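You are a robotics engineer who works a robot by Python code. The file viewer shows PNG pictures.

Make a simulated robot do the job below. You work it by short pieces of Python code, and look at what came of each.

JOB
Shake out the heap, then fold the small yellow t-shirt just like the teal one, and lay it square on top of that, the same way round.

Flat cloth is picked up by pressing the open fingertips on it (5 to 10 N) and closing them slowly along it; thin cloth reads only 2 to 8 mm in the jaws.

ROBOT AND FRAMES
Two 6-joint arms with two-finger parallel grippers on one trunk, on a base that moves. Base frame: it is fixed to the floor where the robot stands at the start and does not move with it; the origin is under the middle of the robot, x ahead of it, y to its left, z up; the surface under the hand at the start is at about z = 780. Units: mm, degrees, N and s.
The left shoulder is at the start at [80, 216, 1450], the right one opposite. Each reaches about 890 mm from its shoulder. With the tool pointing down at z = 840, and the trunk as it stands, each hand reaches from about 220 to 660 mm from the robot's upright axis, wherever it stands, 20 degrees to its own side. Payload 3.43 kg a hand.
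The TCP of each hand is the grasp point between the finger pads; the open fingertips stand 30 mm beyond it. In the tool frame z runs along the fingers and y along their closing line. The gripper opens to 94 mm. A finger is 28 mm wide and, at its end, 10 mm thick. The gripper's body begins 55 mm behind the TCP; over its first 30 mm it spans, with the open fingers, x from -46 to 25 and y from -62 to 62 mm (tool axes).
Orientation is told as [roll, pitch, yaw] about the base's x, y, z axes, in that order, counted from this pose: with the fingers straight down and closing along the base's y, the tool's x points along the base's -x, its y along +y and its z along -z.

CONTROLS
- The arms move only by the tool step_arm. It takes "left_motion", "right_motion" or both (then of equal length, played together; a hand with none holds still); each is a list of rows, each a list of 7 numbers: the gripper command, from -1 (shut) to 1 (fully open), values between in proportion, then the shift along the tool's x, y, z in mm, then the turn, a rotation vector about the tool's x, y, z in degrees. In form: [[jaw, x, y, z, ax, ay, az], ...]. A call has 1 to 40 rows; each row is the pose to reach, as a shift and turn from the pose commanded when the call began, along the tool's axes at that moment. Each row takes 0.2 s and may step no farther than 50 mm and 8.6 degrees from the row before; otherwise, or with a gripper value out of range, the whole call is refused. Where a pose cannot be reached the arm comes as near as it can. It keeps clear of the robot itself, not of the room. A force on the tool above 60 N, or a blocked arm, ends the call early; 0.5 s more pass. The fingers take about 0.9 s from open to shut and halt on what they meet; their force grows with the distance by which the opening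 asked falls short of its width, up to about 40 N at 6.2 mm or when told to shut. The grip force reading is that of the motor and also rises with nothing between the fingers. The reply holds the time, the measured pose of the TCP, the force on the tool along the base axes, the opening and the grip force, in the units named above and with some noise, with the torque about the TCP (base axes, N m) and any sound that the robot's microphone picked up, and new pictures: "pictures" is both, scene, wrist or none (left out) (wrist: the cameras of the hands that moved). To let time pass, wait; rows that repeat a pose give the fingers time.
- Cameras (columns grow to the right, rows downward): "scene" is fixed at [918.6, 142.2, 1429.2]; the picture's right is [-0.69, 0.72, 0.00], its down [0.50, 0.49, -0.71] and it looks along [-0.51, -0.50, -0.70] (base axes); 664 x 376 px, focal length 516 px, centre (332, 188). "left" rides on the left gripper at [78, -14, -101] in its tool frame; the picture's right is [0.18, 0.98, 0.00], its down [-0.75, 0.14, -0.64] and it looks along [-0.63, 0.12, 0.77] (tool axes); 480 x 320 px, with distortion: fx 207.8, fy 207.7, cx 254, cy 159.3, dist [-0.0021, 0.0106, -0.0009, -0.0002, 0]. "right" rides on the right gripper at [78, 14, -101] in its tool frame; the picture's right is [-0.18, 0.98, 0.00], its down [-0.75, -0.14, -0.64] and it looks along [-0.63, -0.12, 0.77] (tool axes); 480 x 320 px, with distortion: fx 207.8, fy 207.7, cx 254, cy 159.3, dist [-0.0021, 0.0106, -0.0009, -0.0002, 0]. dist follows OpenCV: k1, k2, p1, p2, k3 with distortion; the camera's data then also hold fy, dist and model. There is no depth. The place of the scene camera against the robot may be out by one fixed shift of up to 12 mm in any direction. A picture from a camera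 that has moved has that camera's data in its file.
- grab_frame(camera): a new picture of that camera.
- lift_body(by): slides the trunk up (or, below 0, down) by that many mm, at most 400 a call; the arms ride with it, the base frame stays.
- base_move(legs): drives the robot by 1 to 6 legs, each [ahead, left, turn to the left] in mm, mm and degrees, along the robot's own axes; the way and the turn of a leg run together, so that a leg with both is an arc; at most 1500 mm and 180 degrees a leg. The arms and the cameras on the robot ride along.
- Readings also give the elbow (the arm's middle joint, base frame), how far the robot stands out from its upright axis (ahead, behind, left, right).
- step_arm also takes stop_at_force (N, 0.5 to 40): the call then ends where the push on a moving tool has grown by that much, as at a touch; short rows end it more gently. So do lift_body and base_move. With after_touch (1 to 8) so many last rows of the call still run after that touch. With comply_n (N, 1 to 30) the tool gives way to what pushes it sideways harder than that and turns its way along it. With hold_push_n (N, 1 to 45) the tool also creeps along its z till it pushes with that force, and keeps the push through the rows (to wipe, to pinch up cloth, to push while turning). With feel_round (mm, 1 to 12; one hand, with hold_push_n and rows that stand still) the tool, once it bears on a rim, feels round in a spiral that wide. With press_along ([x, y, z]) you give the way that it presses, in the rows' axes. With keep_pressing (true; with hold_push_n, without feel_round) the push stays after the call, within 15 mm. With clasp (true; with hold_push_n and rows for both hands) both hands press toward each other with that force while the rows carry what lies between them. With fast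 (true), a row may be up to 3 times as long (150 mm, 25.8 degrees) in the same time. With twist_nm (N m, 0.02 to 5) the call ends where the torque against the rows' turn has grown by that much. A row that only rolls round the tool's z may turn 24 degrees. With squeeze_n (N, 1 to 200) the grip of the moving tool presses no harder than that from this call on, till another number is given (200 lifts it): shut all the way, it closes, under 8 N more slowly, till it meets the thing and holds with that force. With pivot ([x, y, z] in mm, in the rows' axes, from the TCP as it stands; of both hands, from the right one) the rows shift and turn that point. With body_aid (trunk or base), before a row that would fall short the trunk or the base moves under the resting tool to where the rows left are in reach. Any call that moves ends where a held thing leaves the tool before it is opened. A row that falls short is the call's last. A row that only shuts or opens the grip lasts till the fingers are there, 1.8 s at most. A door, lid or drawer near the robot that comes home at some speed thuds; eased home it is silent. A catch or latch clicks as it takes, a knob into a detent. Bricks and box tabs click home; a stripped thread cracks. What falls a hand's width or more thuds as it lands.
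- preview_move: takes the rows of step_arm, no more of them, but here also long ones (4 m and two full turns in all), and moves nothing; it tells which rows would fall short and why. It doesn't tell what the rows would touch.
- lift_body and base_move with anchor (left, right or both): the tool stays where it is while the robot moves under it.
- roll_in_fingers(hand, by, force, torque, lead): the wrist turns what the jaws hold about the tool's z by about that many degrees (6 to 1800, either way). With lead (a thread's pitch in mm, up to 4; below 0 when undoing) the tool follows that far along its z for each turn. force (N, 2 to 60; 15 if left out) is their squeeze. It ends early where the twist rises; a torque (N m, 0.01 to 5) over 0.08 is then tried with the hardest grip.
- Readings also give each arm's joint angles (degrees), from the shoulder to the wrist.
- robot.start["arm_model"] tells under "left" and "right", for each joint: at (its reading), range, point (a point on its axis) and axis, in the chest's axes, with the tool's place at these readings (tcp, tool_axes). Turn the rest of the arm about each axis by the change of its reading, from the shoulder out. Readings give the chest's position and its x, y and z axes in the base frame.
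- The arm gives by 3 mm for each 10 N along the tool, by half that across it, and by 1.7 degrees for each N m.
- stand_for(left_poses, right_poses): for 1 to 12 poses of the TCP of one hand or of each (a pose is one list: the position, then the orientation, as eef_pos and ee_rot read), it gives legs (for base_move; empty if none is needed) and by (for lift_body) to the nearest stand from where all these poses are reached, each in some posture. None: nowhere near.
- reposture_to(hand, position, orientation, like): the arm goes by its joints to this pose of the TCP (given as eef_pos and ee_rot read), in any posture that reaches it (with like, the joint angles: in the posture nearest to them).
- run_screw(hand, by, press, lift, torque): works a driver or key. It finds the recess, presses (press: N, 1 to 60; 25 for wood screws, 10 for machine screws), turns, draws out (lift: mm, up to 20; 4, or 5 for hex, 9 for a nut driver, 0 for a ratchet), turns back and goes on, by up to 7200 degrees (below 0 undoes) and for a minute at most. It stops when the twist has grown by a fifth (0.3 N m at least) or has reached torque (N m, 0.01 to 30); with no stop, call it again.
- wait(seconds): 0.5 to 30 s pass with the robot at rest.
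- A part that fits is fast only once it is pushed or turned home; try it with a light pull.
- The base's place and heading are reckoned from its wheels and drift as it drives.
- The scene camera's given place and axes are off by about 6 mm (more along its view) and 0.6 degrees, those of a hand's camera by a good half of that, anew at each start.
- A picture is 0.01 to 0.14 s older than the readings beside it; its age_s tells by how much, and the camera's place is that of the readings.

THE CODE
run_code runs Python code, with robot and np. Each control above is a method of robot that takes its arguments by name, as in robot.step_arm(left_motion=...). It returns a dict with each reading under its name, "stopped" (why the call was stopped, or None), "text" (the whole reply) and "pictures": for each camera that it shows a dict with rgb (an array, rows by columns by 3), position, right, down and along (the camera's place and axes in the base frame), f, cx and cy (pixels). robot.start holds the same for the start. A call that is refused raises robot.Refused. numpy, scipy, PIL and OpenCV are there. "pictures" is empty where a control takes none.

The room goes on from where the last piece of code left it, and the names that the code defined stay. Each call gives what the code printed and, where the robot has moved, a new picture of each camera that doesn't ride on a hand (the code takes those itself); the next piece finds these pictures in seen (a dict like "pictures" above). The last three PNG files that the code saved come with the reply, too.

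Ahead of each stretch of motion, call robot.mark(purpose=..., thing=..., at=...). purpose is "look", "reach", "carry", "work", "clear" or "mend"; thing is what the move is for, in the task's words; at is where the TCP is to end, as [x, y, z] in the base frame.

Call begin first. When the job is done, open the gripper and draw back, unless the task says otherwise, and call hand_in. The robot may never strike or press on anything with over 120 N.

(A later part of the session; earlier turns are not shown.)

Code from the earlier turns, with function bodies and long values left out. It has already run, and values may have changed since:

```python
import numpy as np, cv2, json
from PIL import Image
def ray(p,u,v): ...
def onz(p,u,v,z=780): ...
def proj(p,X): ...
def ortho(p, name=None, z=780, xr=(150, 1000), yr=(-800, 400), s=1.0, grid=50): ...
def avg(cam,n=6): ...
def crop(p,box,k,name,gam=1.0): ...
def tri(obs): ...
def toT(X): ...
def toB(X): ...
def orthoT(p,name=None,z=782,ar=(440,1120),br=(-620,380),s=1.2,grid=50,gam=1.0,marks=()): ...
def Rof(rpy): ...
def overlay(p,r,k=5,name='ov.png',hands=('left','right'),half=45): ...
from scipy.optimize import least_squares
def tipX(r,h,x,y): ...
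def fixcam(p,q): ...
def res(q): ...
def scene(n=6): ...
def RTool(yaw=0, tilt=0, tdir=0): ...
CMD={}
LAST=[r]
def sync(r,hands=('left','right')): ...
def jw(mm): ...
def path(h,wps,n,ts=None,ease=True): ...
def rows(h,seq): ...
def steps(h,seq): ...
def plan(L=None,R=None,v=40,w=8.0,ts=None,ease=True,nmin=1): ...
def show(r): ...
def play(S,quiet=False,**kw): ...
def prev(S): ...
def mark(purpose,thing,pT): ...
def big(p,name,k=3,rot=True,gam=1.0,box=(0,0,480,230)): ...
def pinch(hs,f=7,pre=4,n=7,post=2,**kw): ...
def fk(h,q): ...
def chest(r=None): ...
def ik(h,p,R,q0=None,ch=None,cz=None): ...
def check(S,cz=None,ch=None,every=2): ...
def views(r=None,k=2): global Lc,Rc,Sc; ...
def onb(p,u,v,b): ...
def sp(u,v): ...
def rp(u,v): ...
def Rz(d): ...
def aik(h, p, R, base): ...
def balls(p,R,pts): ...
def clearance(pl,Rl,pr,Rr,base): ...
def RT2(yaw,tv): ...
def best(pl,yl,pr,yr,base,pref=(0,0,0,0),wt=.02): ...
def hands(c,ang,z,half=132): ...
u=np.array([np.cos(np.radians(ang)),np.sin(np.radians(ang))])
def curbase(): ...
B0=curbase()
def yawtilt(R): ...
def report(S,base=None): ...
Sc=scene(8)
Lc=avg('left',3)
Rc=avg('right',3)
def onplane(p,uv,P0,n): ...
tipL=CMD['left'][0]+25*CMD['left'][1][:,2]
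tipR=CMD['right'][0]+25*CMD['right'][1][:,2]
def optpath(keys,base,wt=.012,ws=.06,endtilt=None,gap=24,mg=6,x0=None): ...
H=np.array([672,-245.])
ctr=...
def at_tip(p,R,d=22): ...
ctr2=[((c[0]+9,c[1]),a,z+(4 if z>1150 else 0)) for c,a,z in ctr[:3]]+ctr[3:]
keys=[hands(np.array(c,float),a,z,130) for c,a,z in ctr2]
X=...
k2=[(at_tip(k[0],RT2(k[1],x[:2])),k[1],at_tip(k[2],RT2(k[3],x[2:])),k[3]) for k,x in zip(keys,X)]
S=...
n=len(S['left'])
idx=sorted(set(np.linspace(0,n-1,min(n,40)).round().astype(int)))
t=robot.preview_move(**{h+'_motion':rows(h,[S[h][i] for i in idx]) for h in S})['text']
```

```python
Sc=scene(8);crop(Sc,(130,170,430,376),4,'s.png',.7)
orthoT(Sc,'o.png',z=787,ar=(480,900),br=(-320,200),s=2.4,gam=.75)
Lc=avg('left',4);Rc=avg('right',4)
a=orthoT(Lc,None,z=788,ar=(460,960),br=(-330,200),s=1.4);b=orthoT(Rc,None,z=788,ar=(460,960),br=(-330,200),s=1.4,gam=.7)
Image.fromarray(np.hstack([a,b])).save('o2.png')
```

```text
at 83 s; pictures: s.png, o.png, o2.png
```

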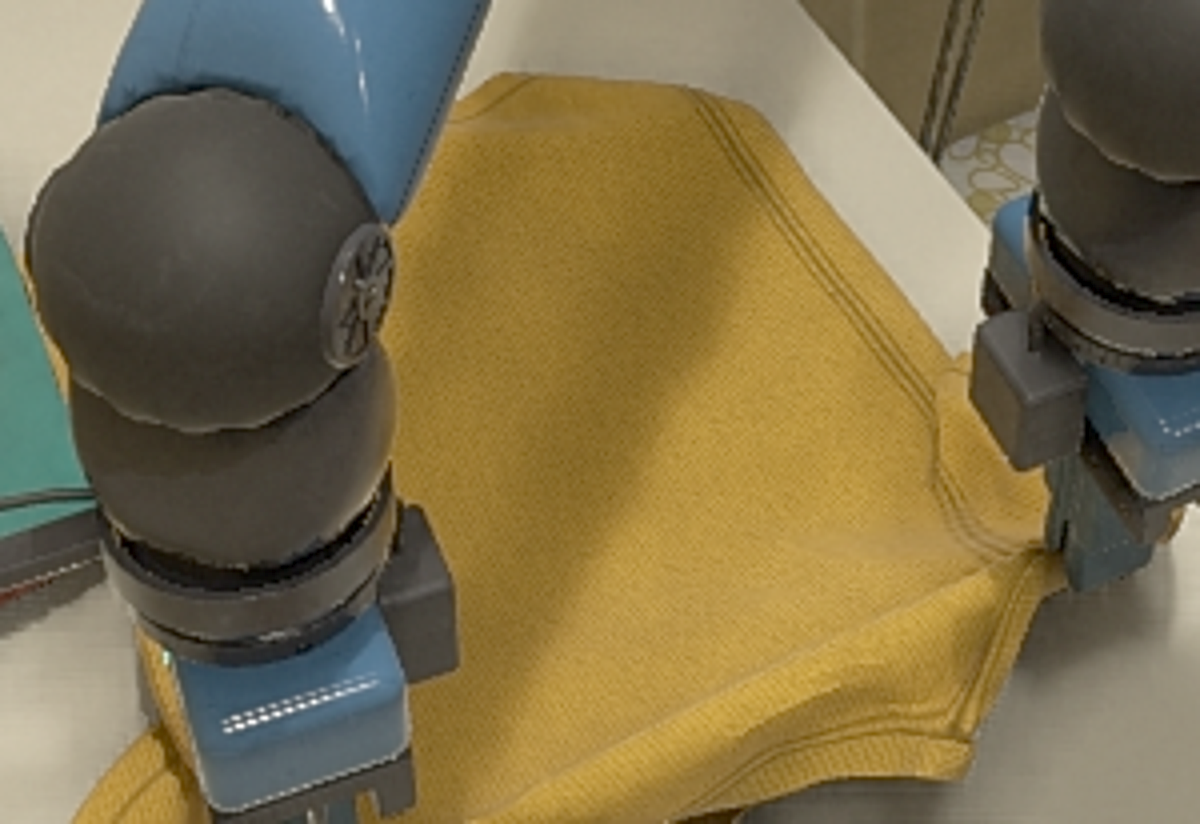

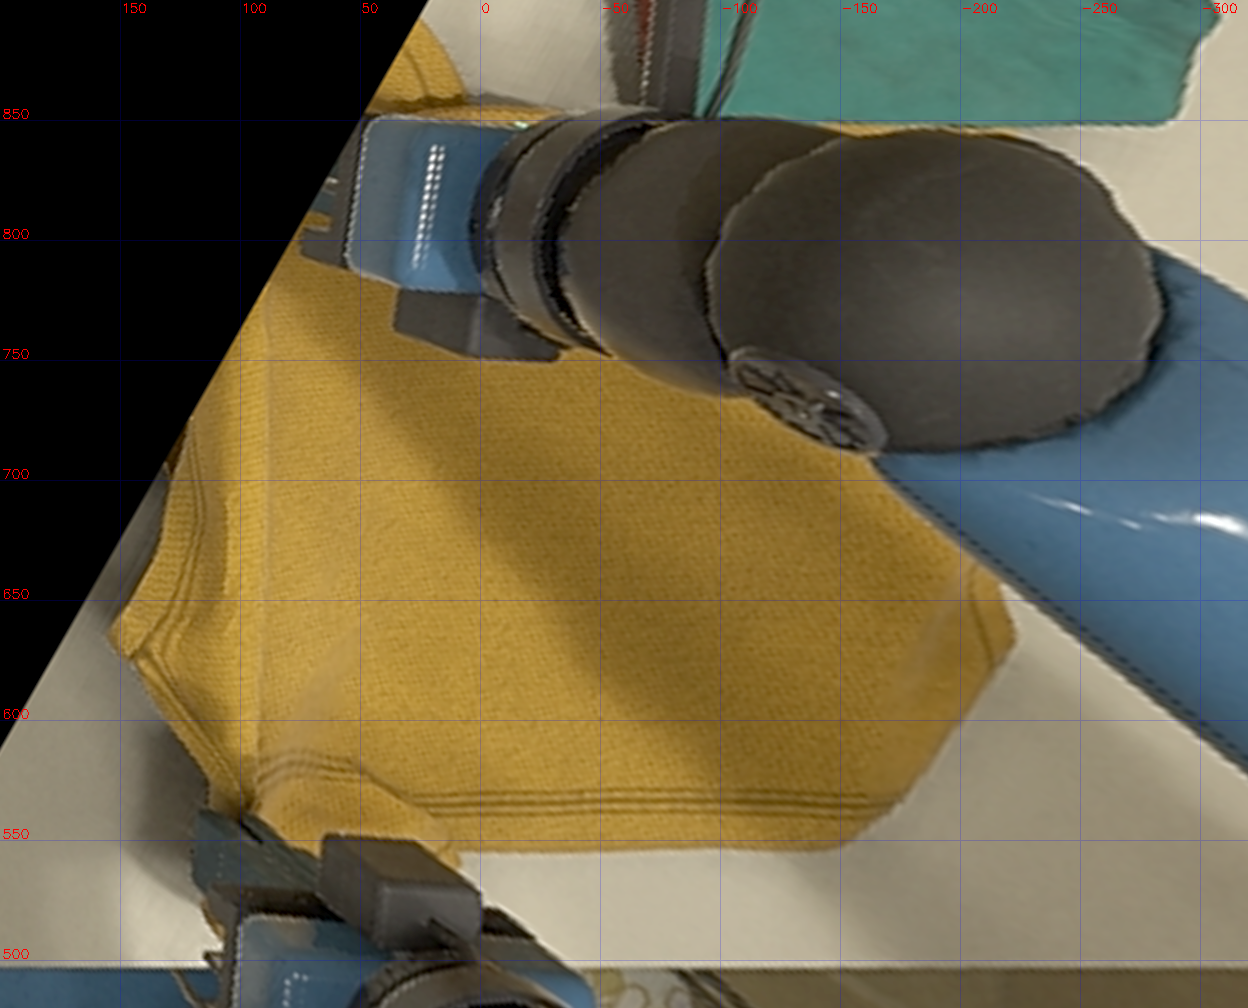

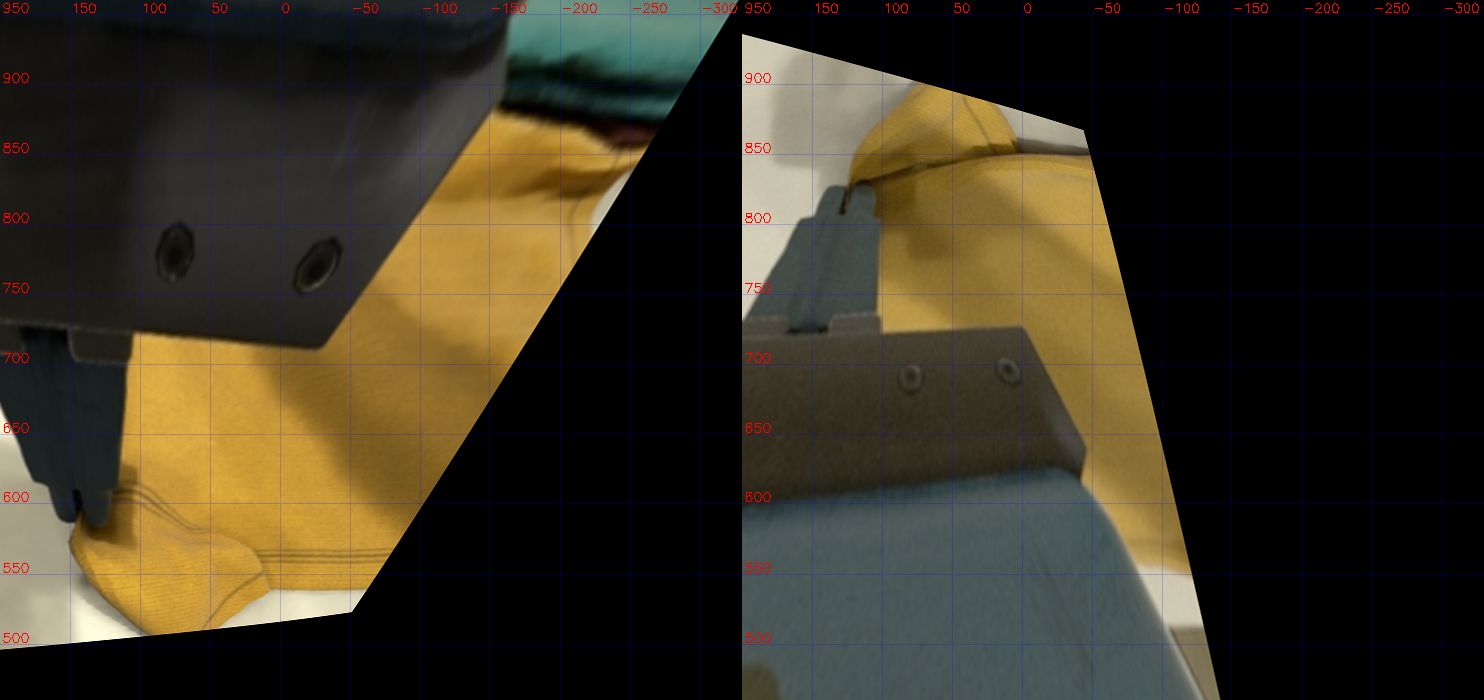

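```python
mark("work","draw the yellow t-shirt flat",[565,240,868])
r=robot.lift_body(by=-75,anchor='both');LAST[0]=r;sync(r);show(r)
B0=curbase()
def keyplan(ctr,half,base,v=30,jaw=-1,**kw):
    keys=[hands(np.array(c,float),a,z,half) for c,a,z in ctr]
    X=optpath(keys,base,**kw)
    for it in range(2):
        k2=[(at_tip(k[0],RT2(k[1],x[:2])),k[1],at_tip(k[2],RT2(k[3],x[2:])),k[3]) for k,x in zip(keys,X)]
        X=optpath(k2,base,**kw)
    k2=[(at_tip(k[0],RT2(k[1],x[:2])),k[1],at_tip(k[2],RT2(k[3],x[2:])),k[3]) for k,x in zip(keys,X)]
    print(X)
    return plan(L=[(k[0],RT2(k[1],x[:2]),jaw) for k,x in zip(k2,X)],R=[(k[2],RT2(k[3],x[2:]),jaw) for k,x in zip(k2,X)],ts=np.arange(1,len(keys)+1),v=v,w=8.4)
def reach(S):
    n=len(next(iter(S.values())));idx=sorted(set(np.linspace(0,n-1,min(n,40)).round().astype(int)))
    t=robot.preview_move(**{h+'_motion':rows(h,[S[h][i] for i in idx]) for h in S})['text'];print(n,t);return 'every row' in t
S=keyplan([((699,175),86,872),((696,230),87,868)],131,B0,v=22)
report(S)
if reach(S):
    r=play(S);views()
    orthoT(Sc,'o.png',z=787,ar=(480,900),br=(-320,240),s=2.2,gam=.75)
```

```text
left T [574.2 130.8 872.2] cmd [574.2 130.8 872.2] F [0.  0.6 1.6] w 2.2 g 40.0 q [ -11.9   -6.6    0.   115.3    0.2 -108.6  -11. ]
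right T [830.3 105.4 871.6] cmd [830.3 105.4 871.6] F [-0.  -1.3 -1.3] w 2.2 g 40.1 q [ -26.2   36.6    0.    54.3   -0.1  -81.  -131.1]
t 84.7 stopped None chest 1374.7
[[ 0.1 -0.2  6.2  6.5]
 [ 0.1 -0.2 15.5 16.3]]
mL [6 6 6 6 7 7 7]
mR [28 22 13  7  8  7  6]
gap [103 106 110 113 113 112 112]
col [41 41 41 42 44 46 47]
7 every row is in reach
left T [564.5 237.2 868.6] cmd [565.2 236.9 868. ] F [ 0.4 -0.4  1. ] w 2.2 g 40.1 q [   7.1   -3.6    0.   111.6    0.1 -108.   -27.7]
right T [821.2 217.4 867.3] cmd [821.  217.1 866.3] F [-1.1 -0.8  0.5] w 2.2 g 40.2 q [ -34.1   48.8    0.    28.3   -2.1  -54.8 -124.1]
t 87.0 stopped None chest 1375.0
at 88 s; pictures: scene, hands.png, scene2.png, o.png
```

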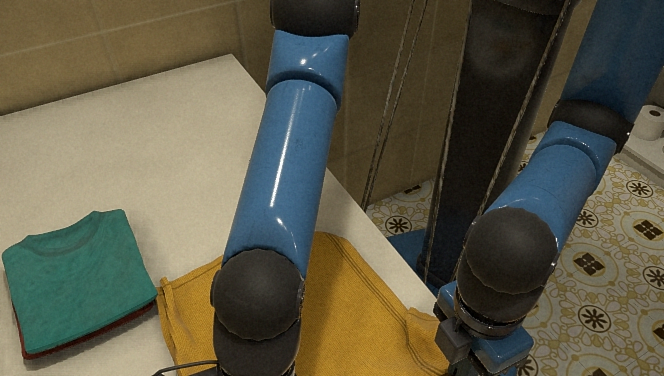

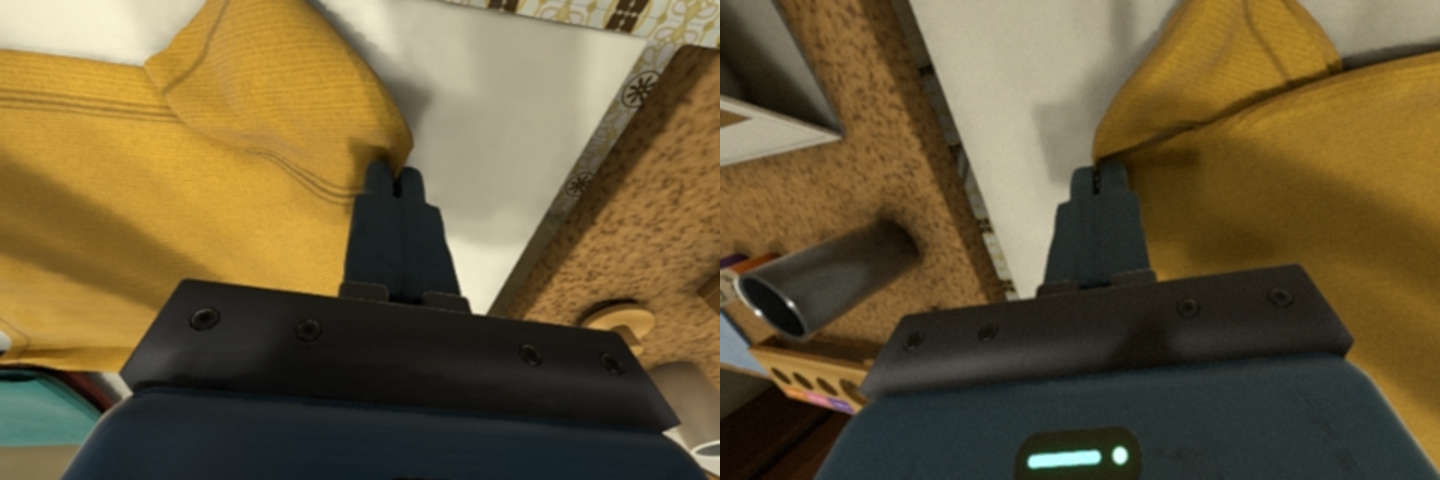

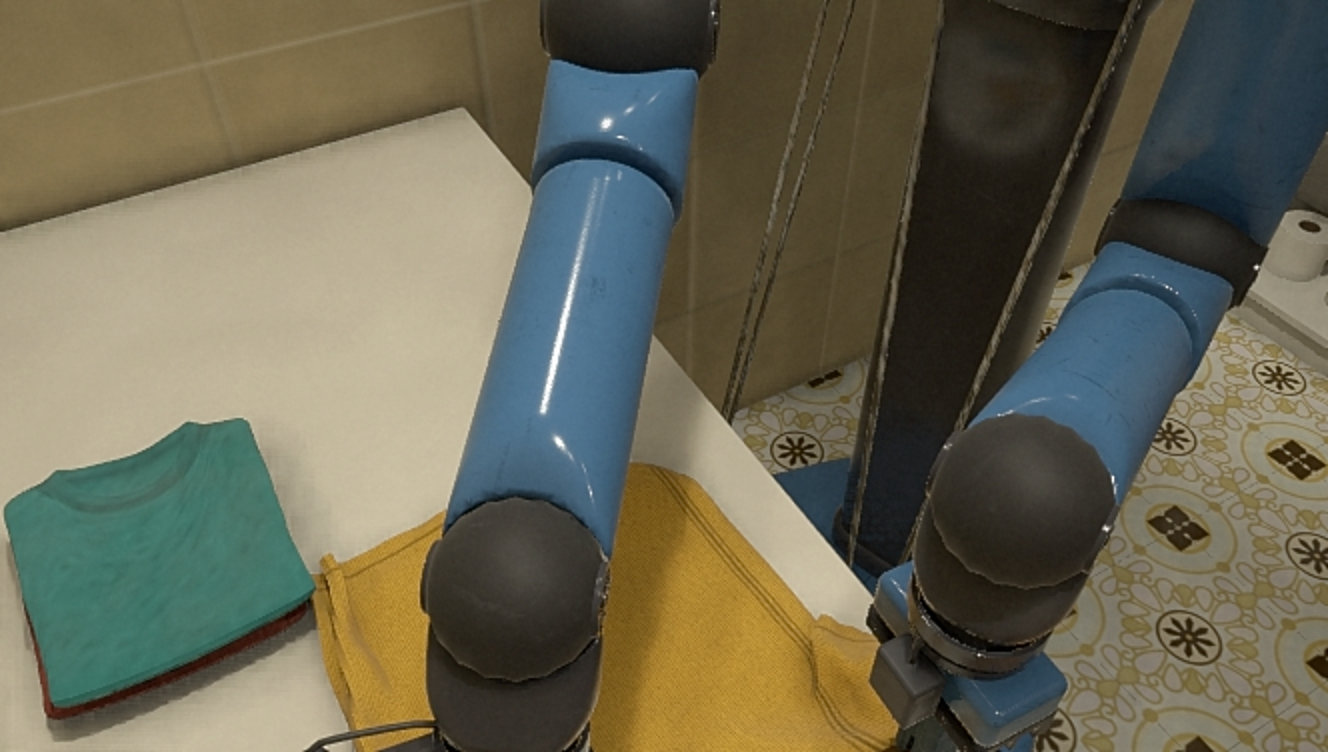

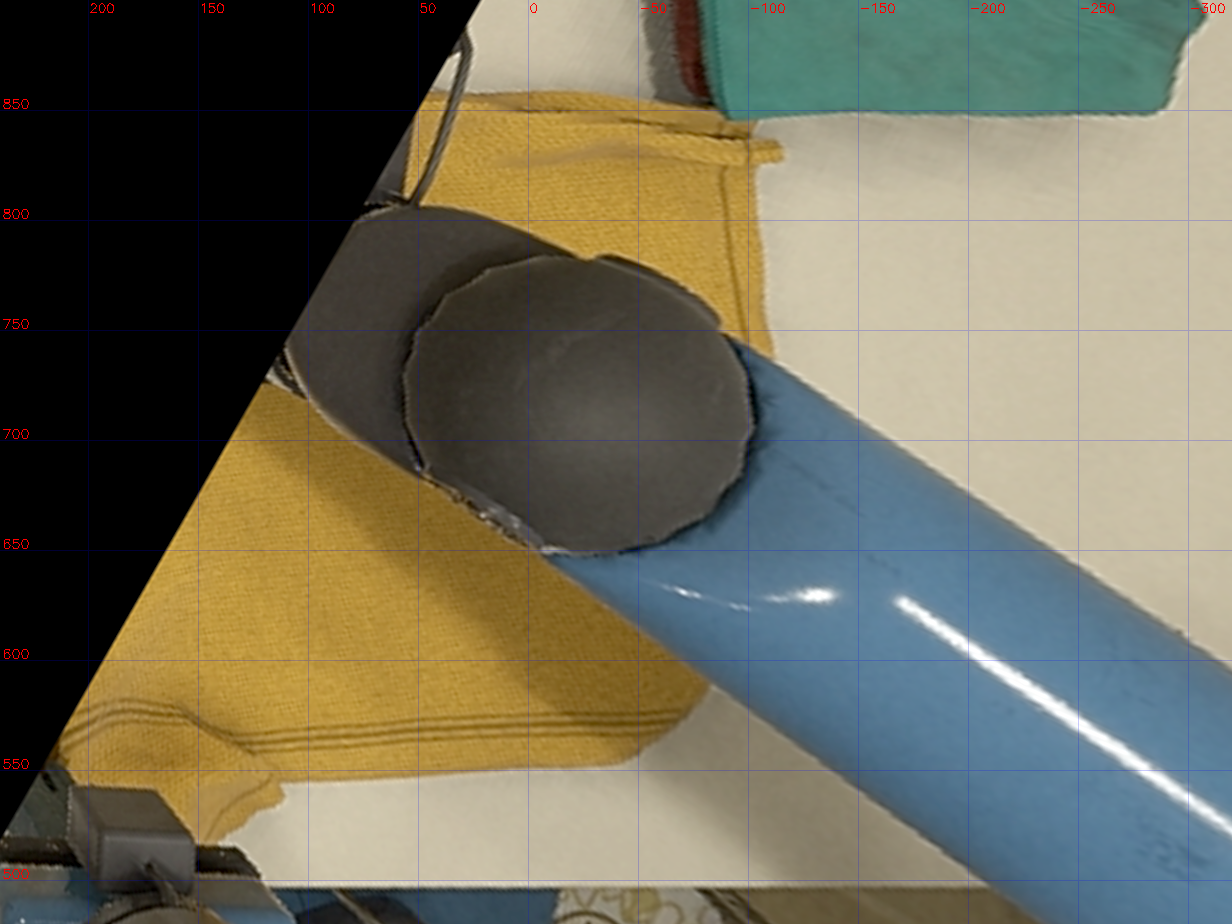

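```python
pL,RL,_=CMD['left'];pR,RR,_=CMD['right']
RRe=RT2(177,(20,21))
tipR=pR+22*RR[:,2]
S=plan(L=[(pL+[0,4,-25],RL,-1),(pL+[2,3,-50],RL,-1)],R=[(tipR+[0,0,-25]-22*RRe[:,2],RRe,-1),(tipR+[-2,-24,-48]-22*RRe[:,2],RRe,-1)],ts=[.5,1],v=15)
report(S)
if reach(S):
    mark("work","lay the yellow t-shirt flat, front down",S['left'][-1][0])
    r=play(S)
def release(W,jaw=34,ts=None,v=30):
    save={h:list(CMD[h]) for h in CMD}
    first={h:[(CMD[h][0],CMD[h][1],jw(jaw))] for h in W}
    for h in W: CMD[h]=list(first[h][-1])
    T=plan(L=W.get('left'),R=W.get('right'),ts=ts,v=v,w=8.4);CMD.update(save)
    return {h:first[h]+T[h] for h in W}
pL,RL,_=CMD['left'];pR,RR,_=CMD['right']
S=release({'left':[(pL+[0,0,45],None,None),([560,200,935],RT2(-15,(16,0)),jw(40))],
           'right':[(pR+[-5,-5,45],None,None),([810,190,960],RT2(165,(6,6)),jw(60))]},ts=[.4,1])
report(S)
if reach(S):
    mark("clear","yellow t-shirt",[560,200,935])
    r=play(S);views()
    a=orthoT(Lc,None,z=788,ar=(460,960),br=(-130,370),s=1.5);b=orthoT(Rc,None,z=788,ar=(460,960),br=(-130,370),s=1.5,gam=.7)
    Image.fromarray(np.hstack([a,b])).save('o2.png')
```

```text
mL [ 8 10 12 13 15 16]
mR [ 6  7  8  7 10 12]
gap [112 114 113 116 120 124]
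col [47 47 47 46 46 46]
6 every row is in reach
left T [566.1 239.7 818.2] cmd [567.2 239.9 818. ] F [ 0.2 -0.1  0.8] w 2.2 g 40.5 q [  7.4  -4.1   0.  103.    0.1 -99.  -28. ]
right T [816.7 191.3 817.7] cmd [817.5 191.4 817.2] F [-1.1 -0.6  0.1] w 2.2 g 39.6 q [ -33.1   39.     0.    35.5   -2.6  -45.3 -124.7]
t 89.6 stopped None chest 1375.1
mL [16 14 11  8  9 10 11 11]
mR [12 18 25 31 31 30 27 25]
gap [124 124 124 124 132 138 142 145]
col [46 47 47 48 42 35 30 28]
8 every row is in reach
left T [559.1 200.  935.6] cmd [560. 200. 935.] F [ 0.8  0.9 -0.3] w 39.3 g 0.1 q [   5.2  -12.1    0.   130.8    6.2 -104.   -35.5]
right T [810.1 189.2 960.8] cmd [810. 190. 960.] F [-0.2  1.5 -0.7] w 60.1 g 0.1 q [ -33.    48.7    0.    47.9   -0.8  -88.  -113.8]
t 92.2 stopped None chest 1375.0
at 92 s; pictures: scene, hands.png, scene2.png, o2.png
```

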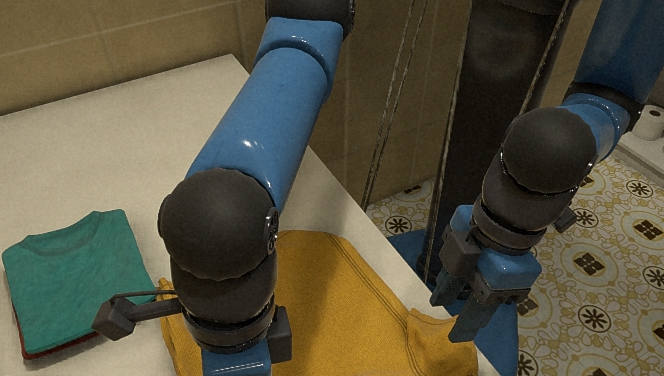

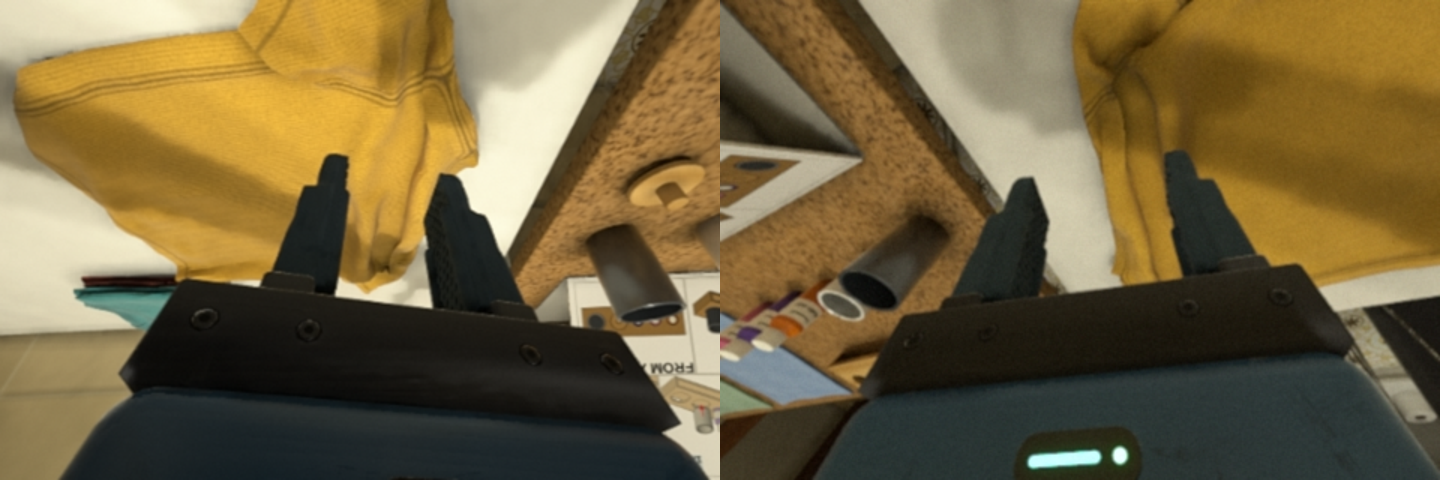

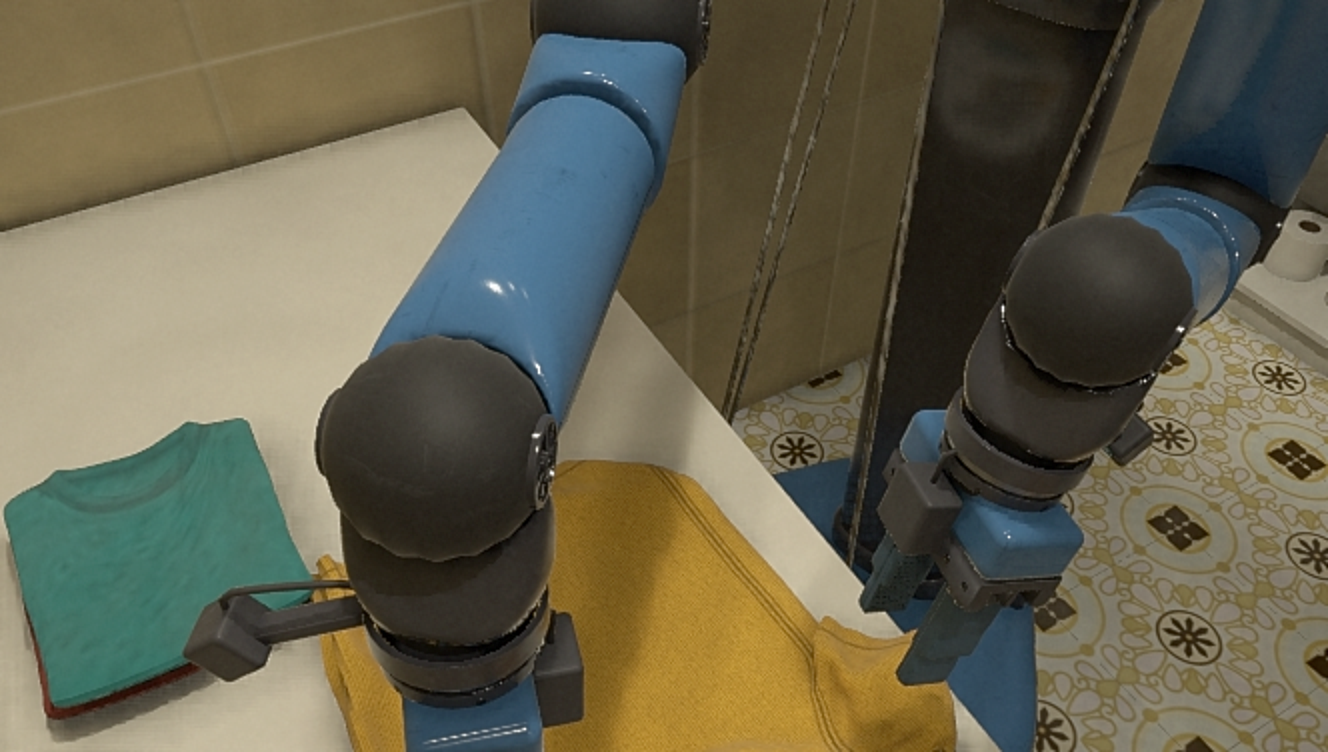

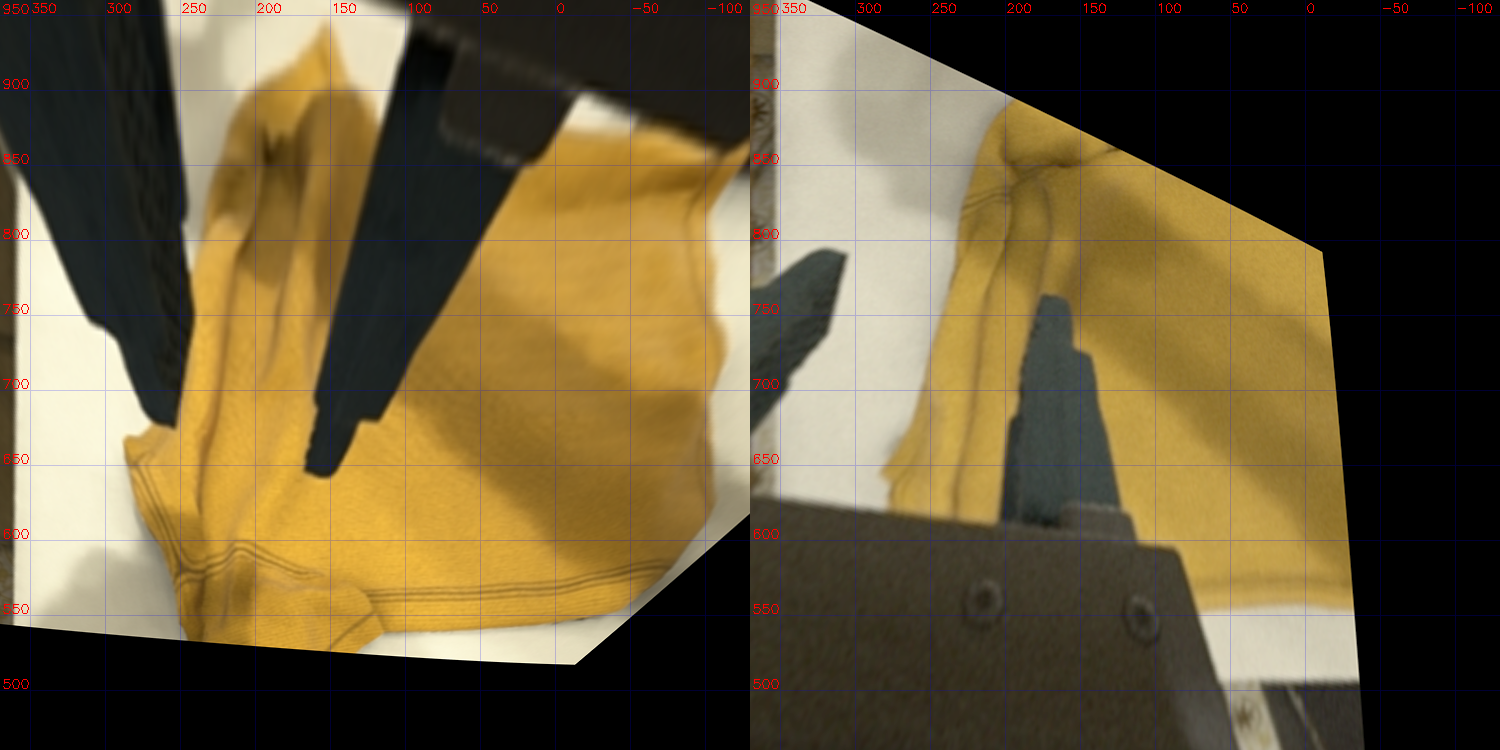

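```python
Lc=avg('left',10);Rc=avg('right',10)
crop(Rc,(210,0,390,200),5,'r.png',.65);crop(Lc,(200,0,340,210),5,'l.png',1.2)
for nm,obs in [('tipL',[(Lc,477/1.5,166/1.5),(Rc,(1113-720)/1.5,272/1.5)]),('far tip sleeve',[(Lc,371/1.5,290/1.5),(Lc,371/1.5,290/1.5+.001)])][:1]:
    X,e=tri(obs);print(nm,toT(X),np.array(e))
a=orthoT(Lc,None,z=792,ar=(620,960),br=(100,320),s=3,grid=20,gam=1.2);b=orthoT(Rc,None,z=792,ar=(620,960),br=(100,320),s=3,grid=20,gam=.7)
Image.fromarray(np.hstack([a,b])).save('o2.png')
```

```text
tipL [654.4 279.1 801.6] [4.3 4.3]
at 92 s; pictures: r.png, l.png, o2.png
```

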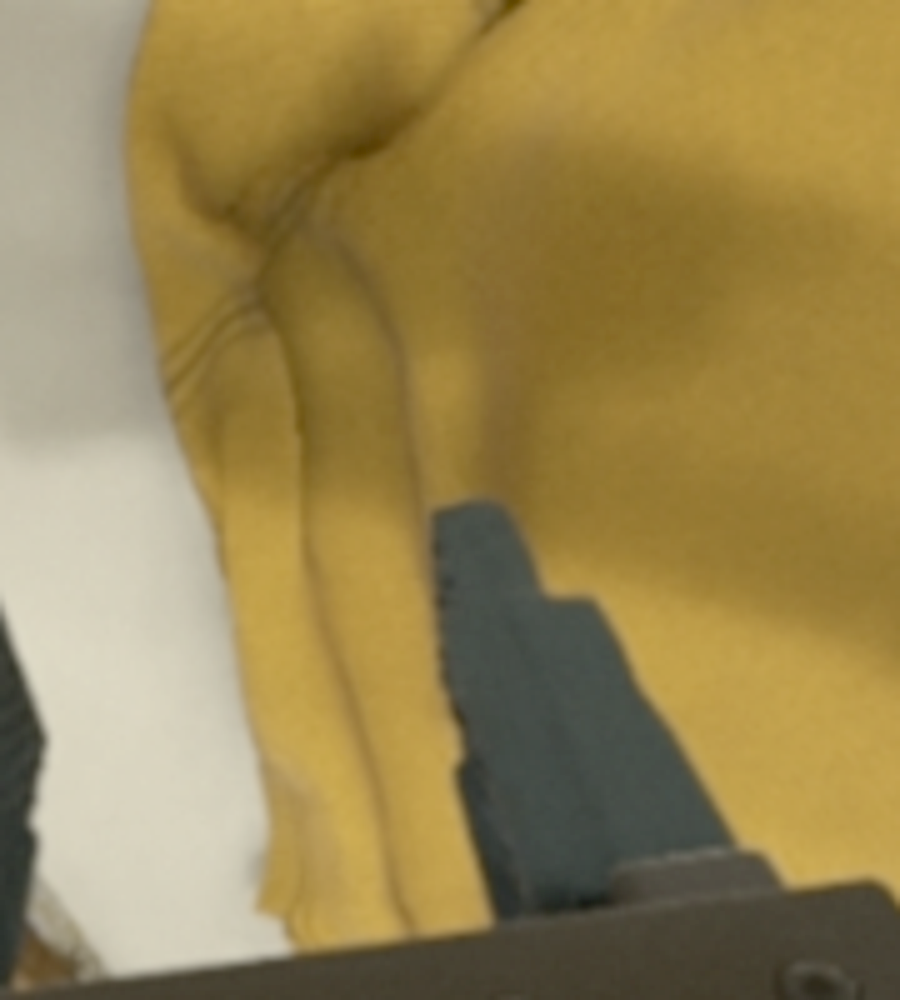

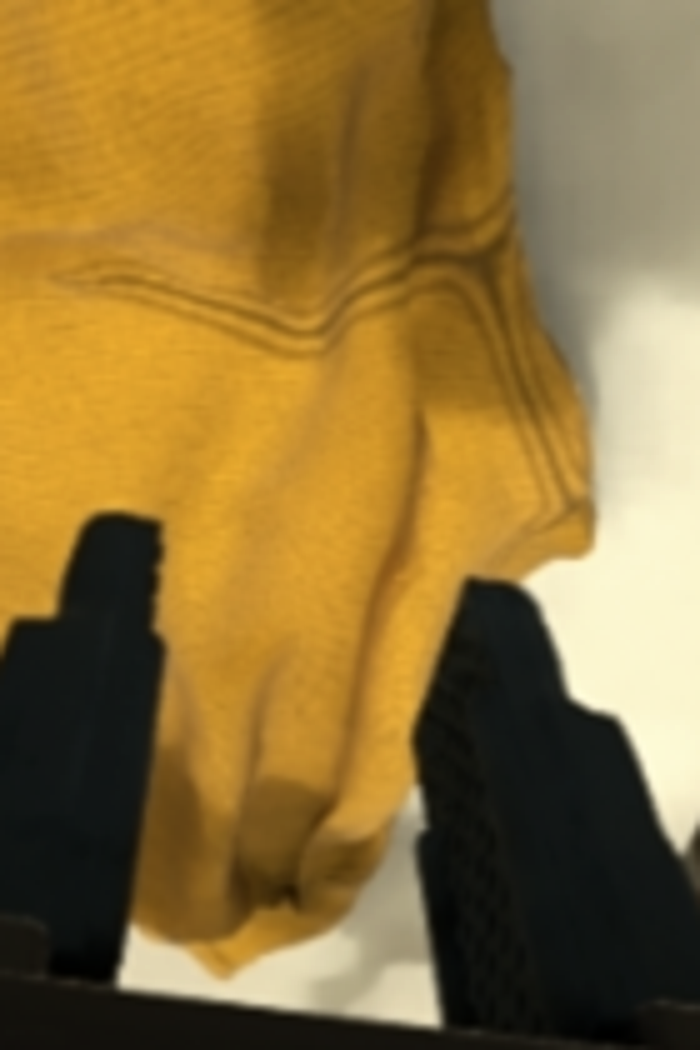

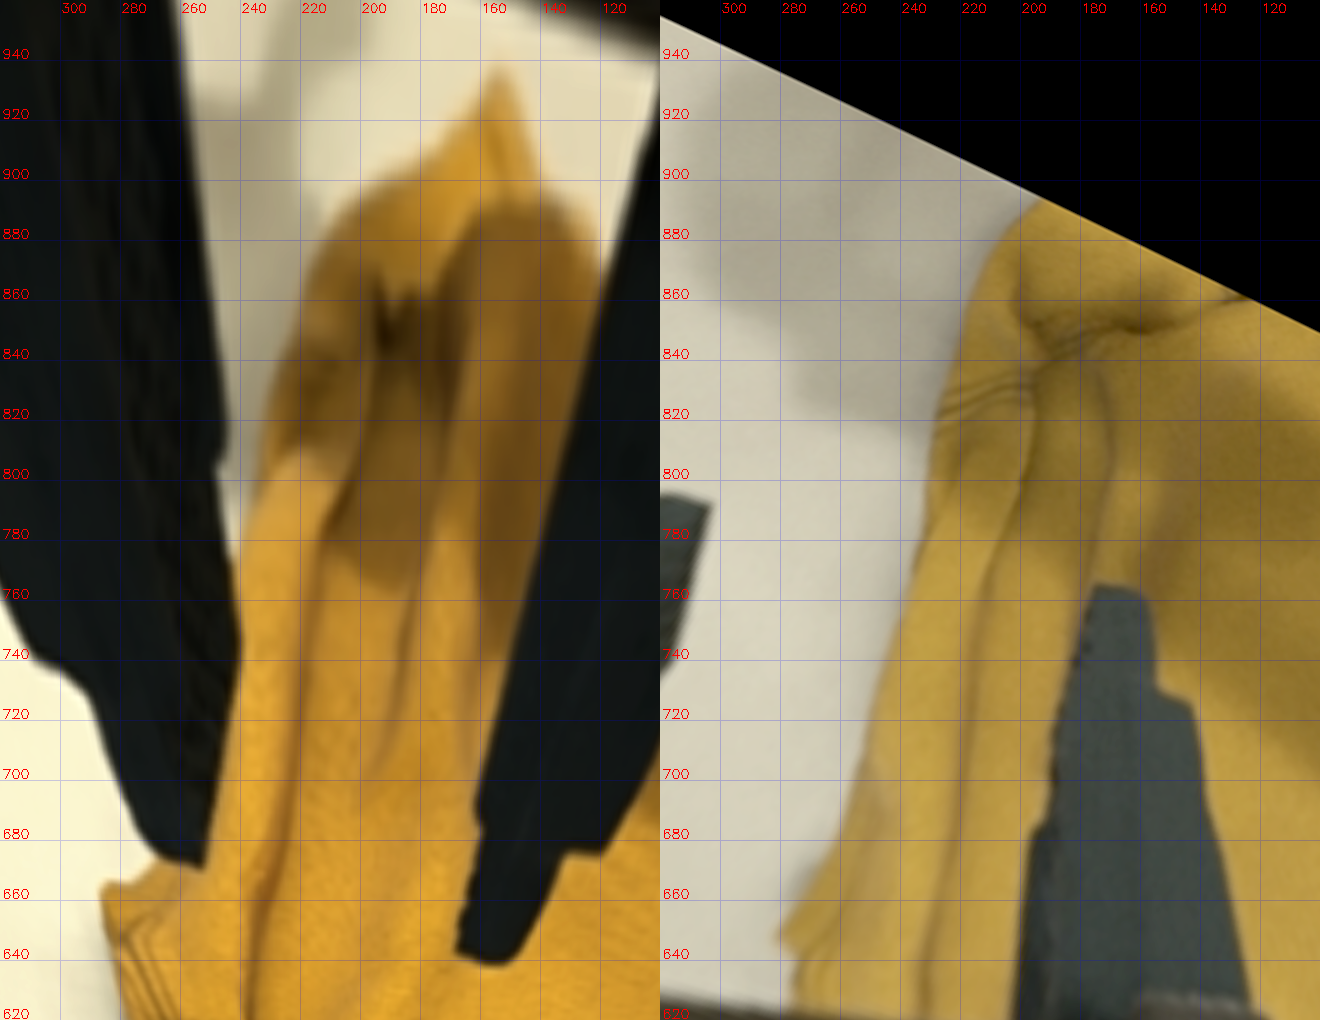

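```python
S=plan(L=[([572,215,932],RT2(-14,(15,0)),jw(40)),([690,235,910],RT2(-12,(6,0)),jw(38)),([748,231,868],RT2(-12,(0,0)),jw(38))],
       R=[([720,50,945],RT2(135,(5,5)),jw(50)),([590,-15,905],RT2(102,(2,2)),jw(40)),([556,-12,868],RT2(90,(0,0)),jw(36))],ts=[.38,.75,1],v=40,w=8.4)
report(S)
if reach(S):
    mark("reach","tucked shoulder and hem corner of the yellow t-shirt",[748,231,822])
    r=play(S);views()
    a=orthoT(Lc,None,z=795,ar=(640,940),br=(100,330),s=3,grid=20,gam=1.2);b=orthoT(Rc,None,z=788,ar=(460,760),br=(-130,100),s=3,grid=20,gam=.7)
    Image.fromarray(np.hstack([a,b])).save('o2.png')
```

```text
mL [11 11 11 11 10 10  9  8  8  8  9 10 12 14 16]
mR [23 19 15 12  9  7  5  3  3  3  4  5  6  6  7]
gap [150 147 141 137 135 134 121 112 123 129 118 106  97  89  84]
col [28 28 29 30 31 33 42 37 33 32 32 30 29 28 27]
15 every row is in reach
left T [746.7 231.2 868.1] cmd [748. 231. 868.] F [-0.9 -0.1  1.2] w 39.3 g 0.1 q [ -2.5  23.5   0.   76.   -0.2 -99.6 -27.2]
right T [555.7 -11.1 868.3] cmd [556. -12. 868.] F [ 0.  -0.8 -2.2] w 35.4 g 0.0 q [ -44.5   -1.9    0.   109.7    0.1 -107.9  -27.6]
t 95.8 stopped None chest 1375.0
at 96 s; pictures: scene, hands.png, scene2.png, o2.png
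```

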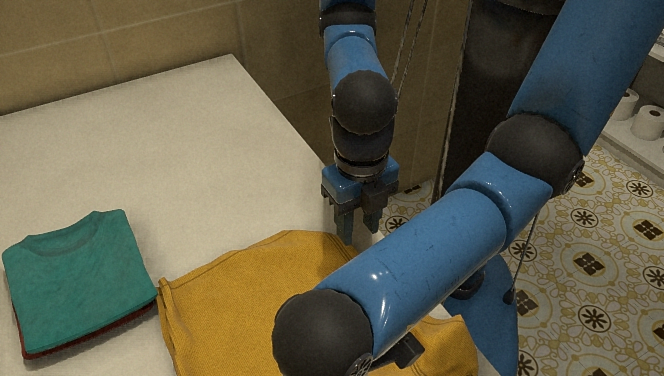

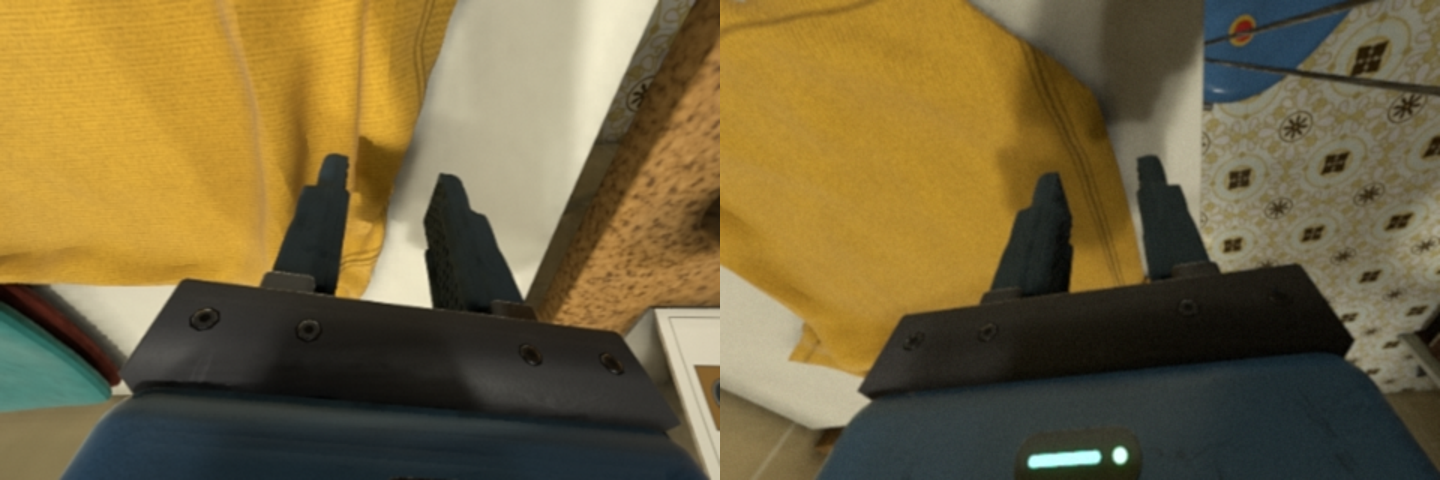

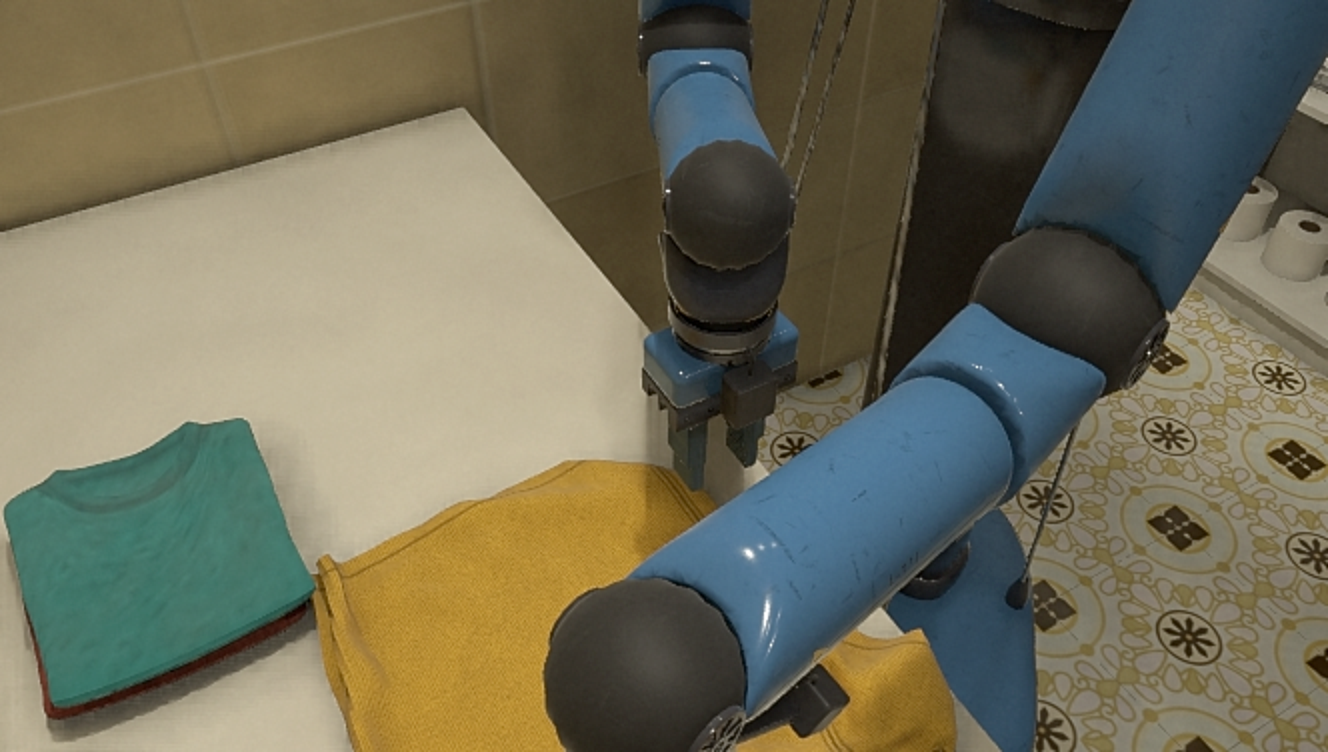

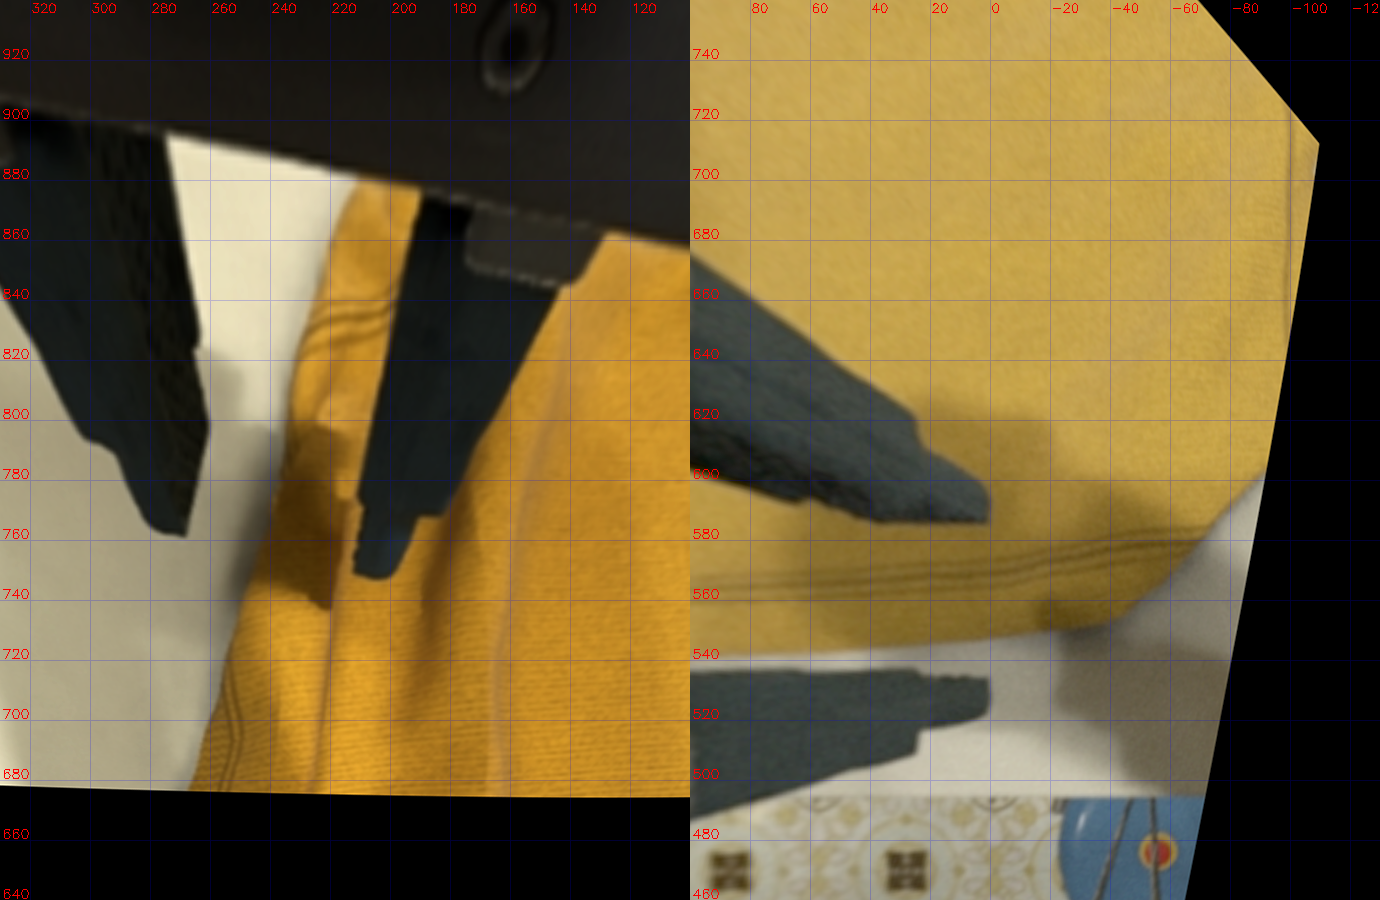

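```python
def grip(W,ws=(26,16,0,0),v=22):
    # go down to the poses, then close in a few steps
    T=plan(L=W.get('left'),R=W.get('right'),v=v,w=8.4)
    S={}
    for h in T:
        p,R,j=T[h][-1];w0=(j+1)*47
        S[h]=T[h]+[(p,R,j)]+[(p,R,jw(w)) for w in([w0*.7+4,max(15,w0*.35+4),0,0])]
    return S
S=grip({'left':[([751,232,822],RTool(-12),jw(38))],'right':[([558,-10,811.5],RTool(90),jw(34))]})
r=play(S)
if min(r['left_gripper_width'],r['right_gripper_width'])>0.8:
    mark("work","free the tucked shoulder and hem corner",[747,205,862])
    S=plan(L=[([749,222,850],None,-1),([746,200,858],None,-1)],R=[([566,-10,865],None,-1),([585,-8,905],RT2(90,(3,5)),-1)],ts=[.55,1],v=20)
    r=play(S)
views()
```

```text
left T [749.6 232.8 822. ] cmd [751. 232. 822.] F [-0.1 -0.8  1.6] w 2.5 g 35.5 q [ -2.4  24.3   0.   66.5  -0.1 -90.8 -27.2]
right T [557.7  -9.1 812.7] cmd [558.  -10.  811.5] F [ 0.2 -0.1  0.7] w 2.4 g 40.0 q [-44.3  -2.5   0.  100.3   0.2 -97.8 -27.9]
t 98.6 stopped None chest 1375.0
left T [745.  200.8 858. ] cmd [746. 200. 858.] F [-0.5 -0.2 -0.1] w 2.5 g 36.1 q [ -5.9  21.8   0.   76.8  -0.1 -98.7 -23.8]
right T [584.7  -7.7 905.7] cmd [585.  -8. 905.] F [-0.7 -1.2 -1.9] w 2.4 g 40.2 q [ -40.6   -1.2    0.   115.6    0.3 -108.5  -31.3]
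t 100.3 stopped None chest 1375.0
at 101 s; pictures: scene, hands.png, scene2.png
```

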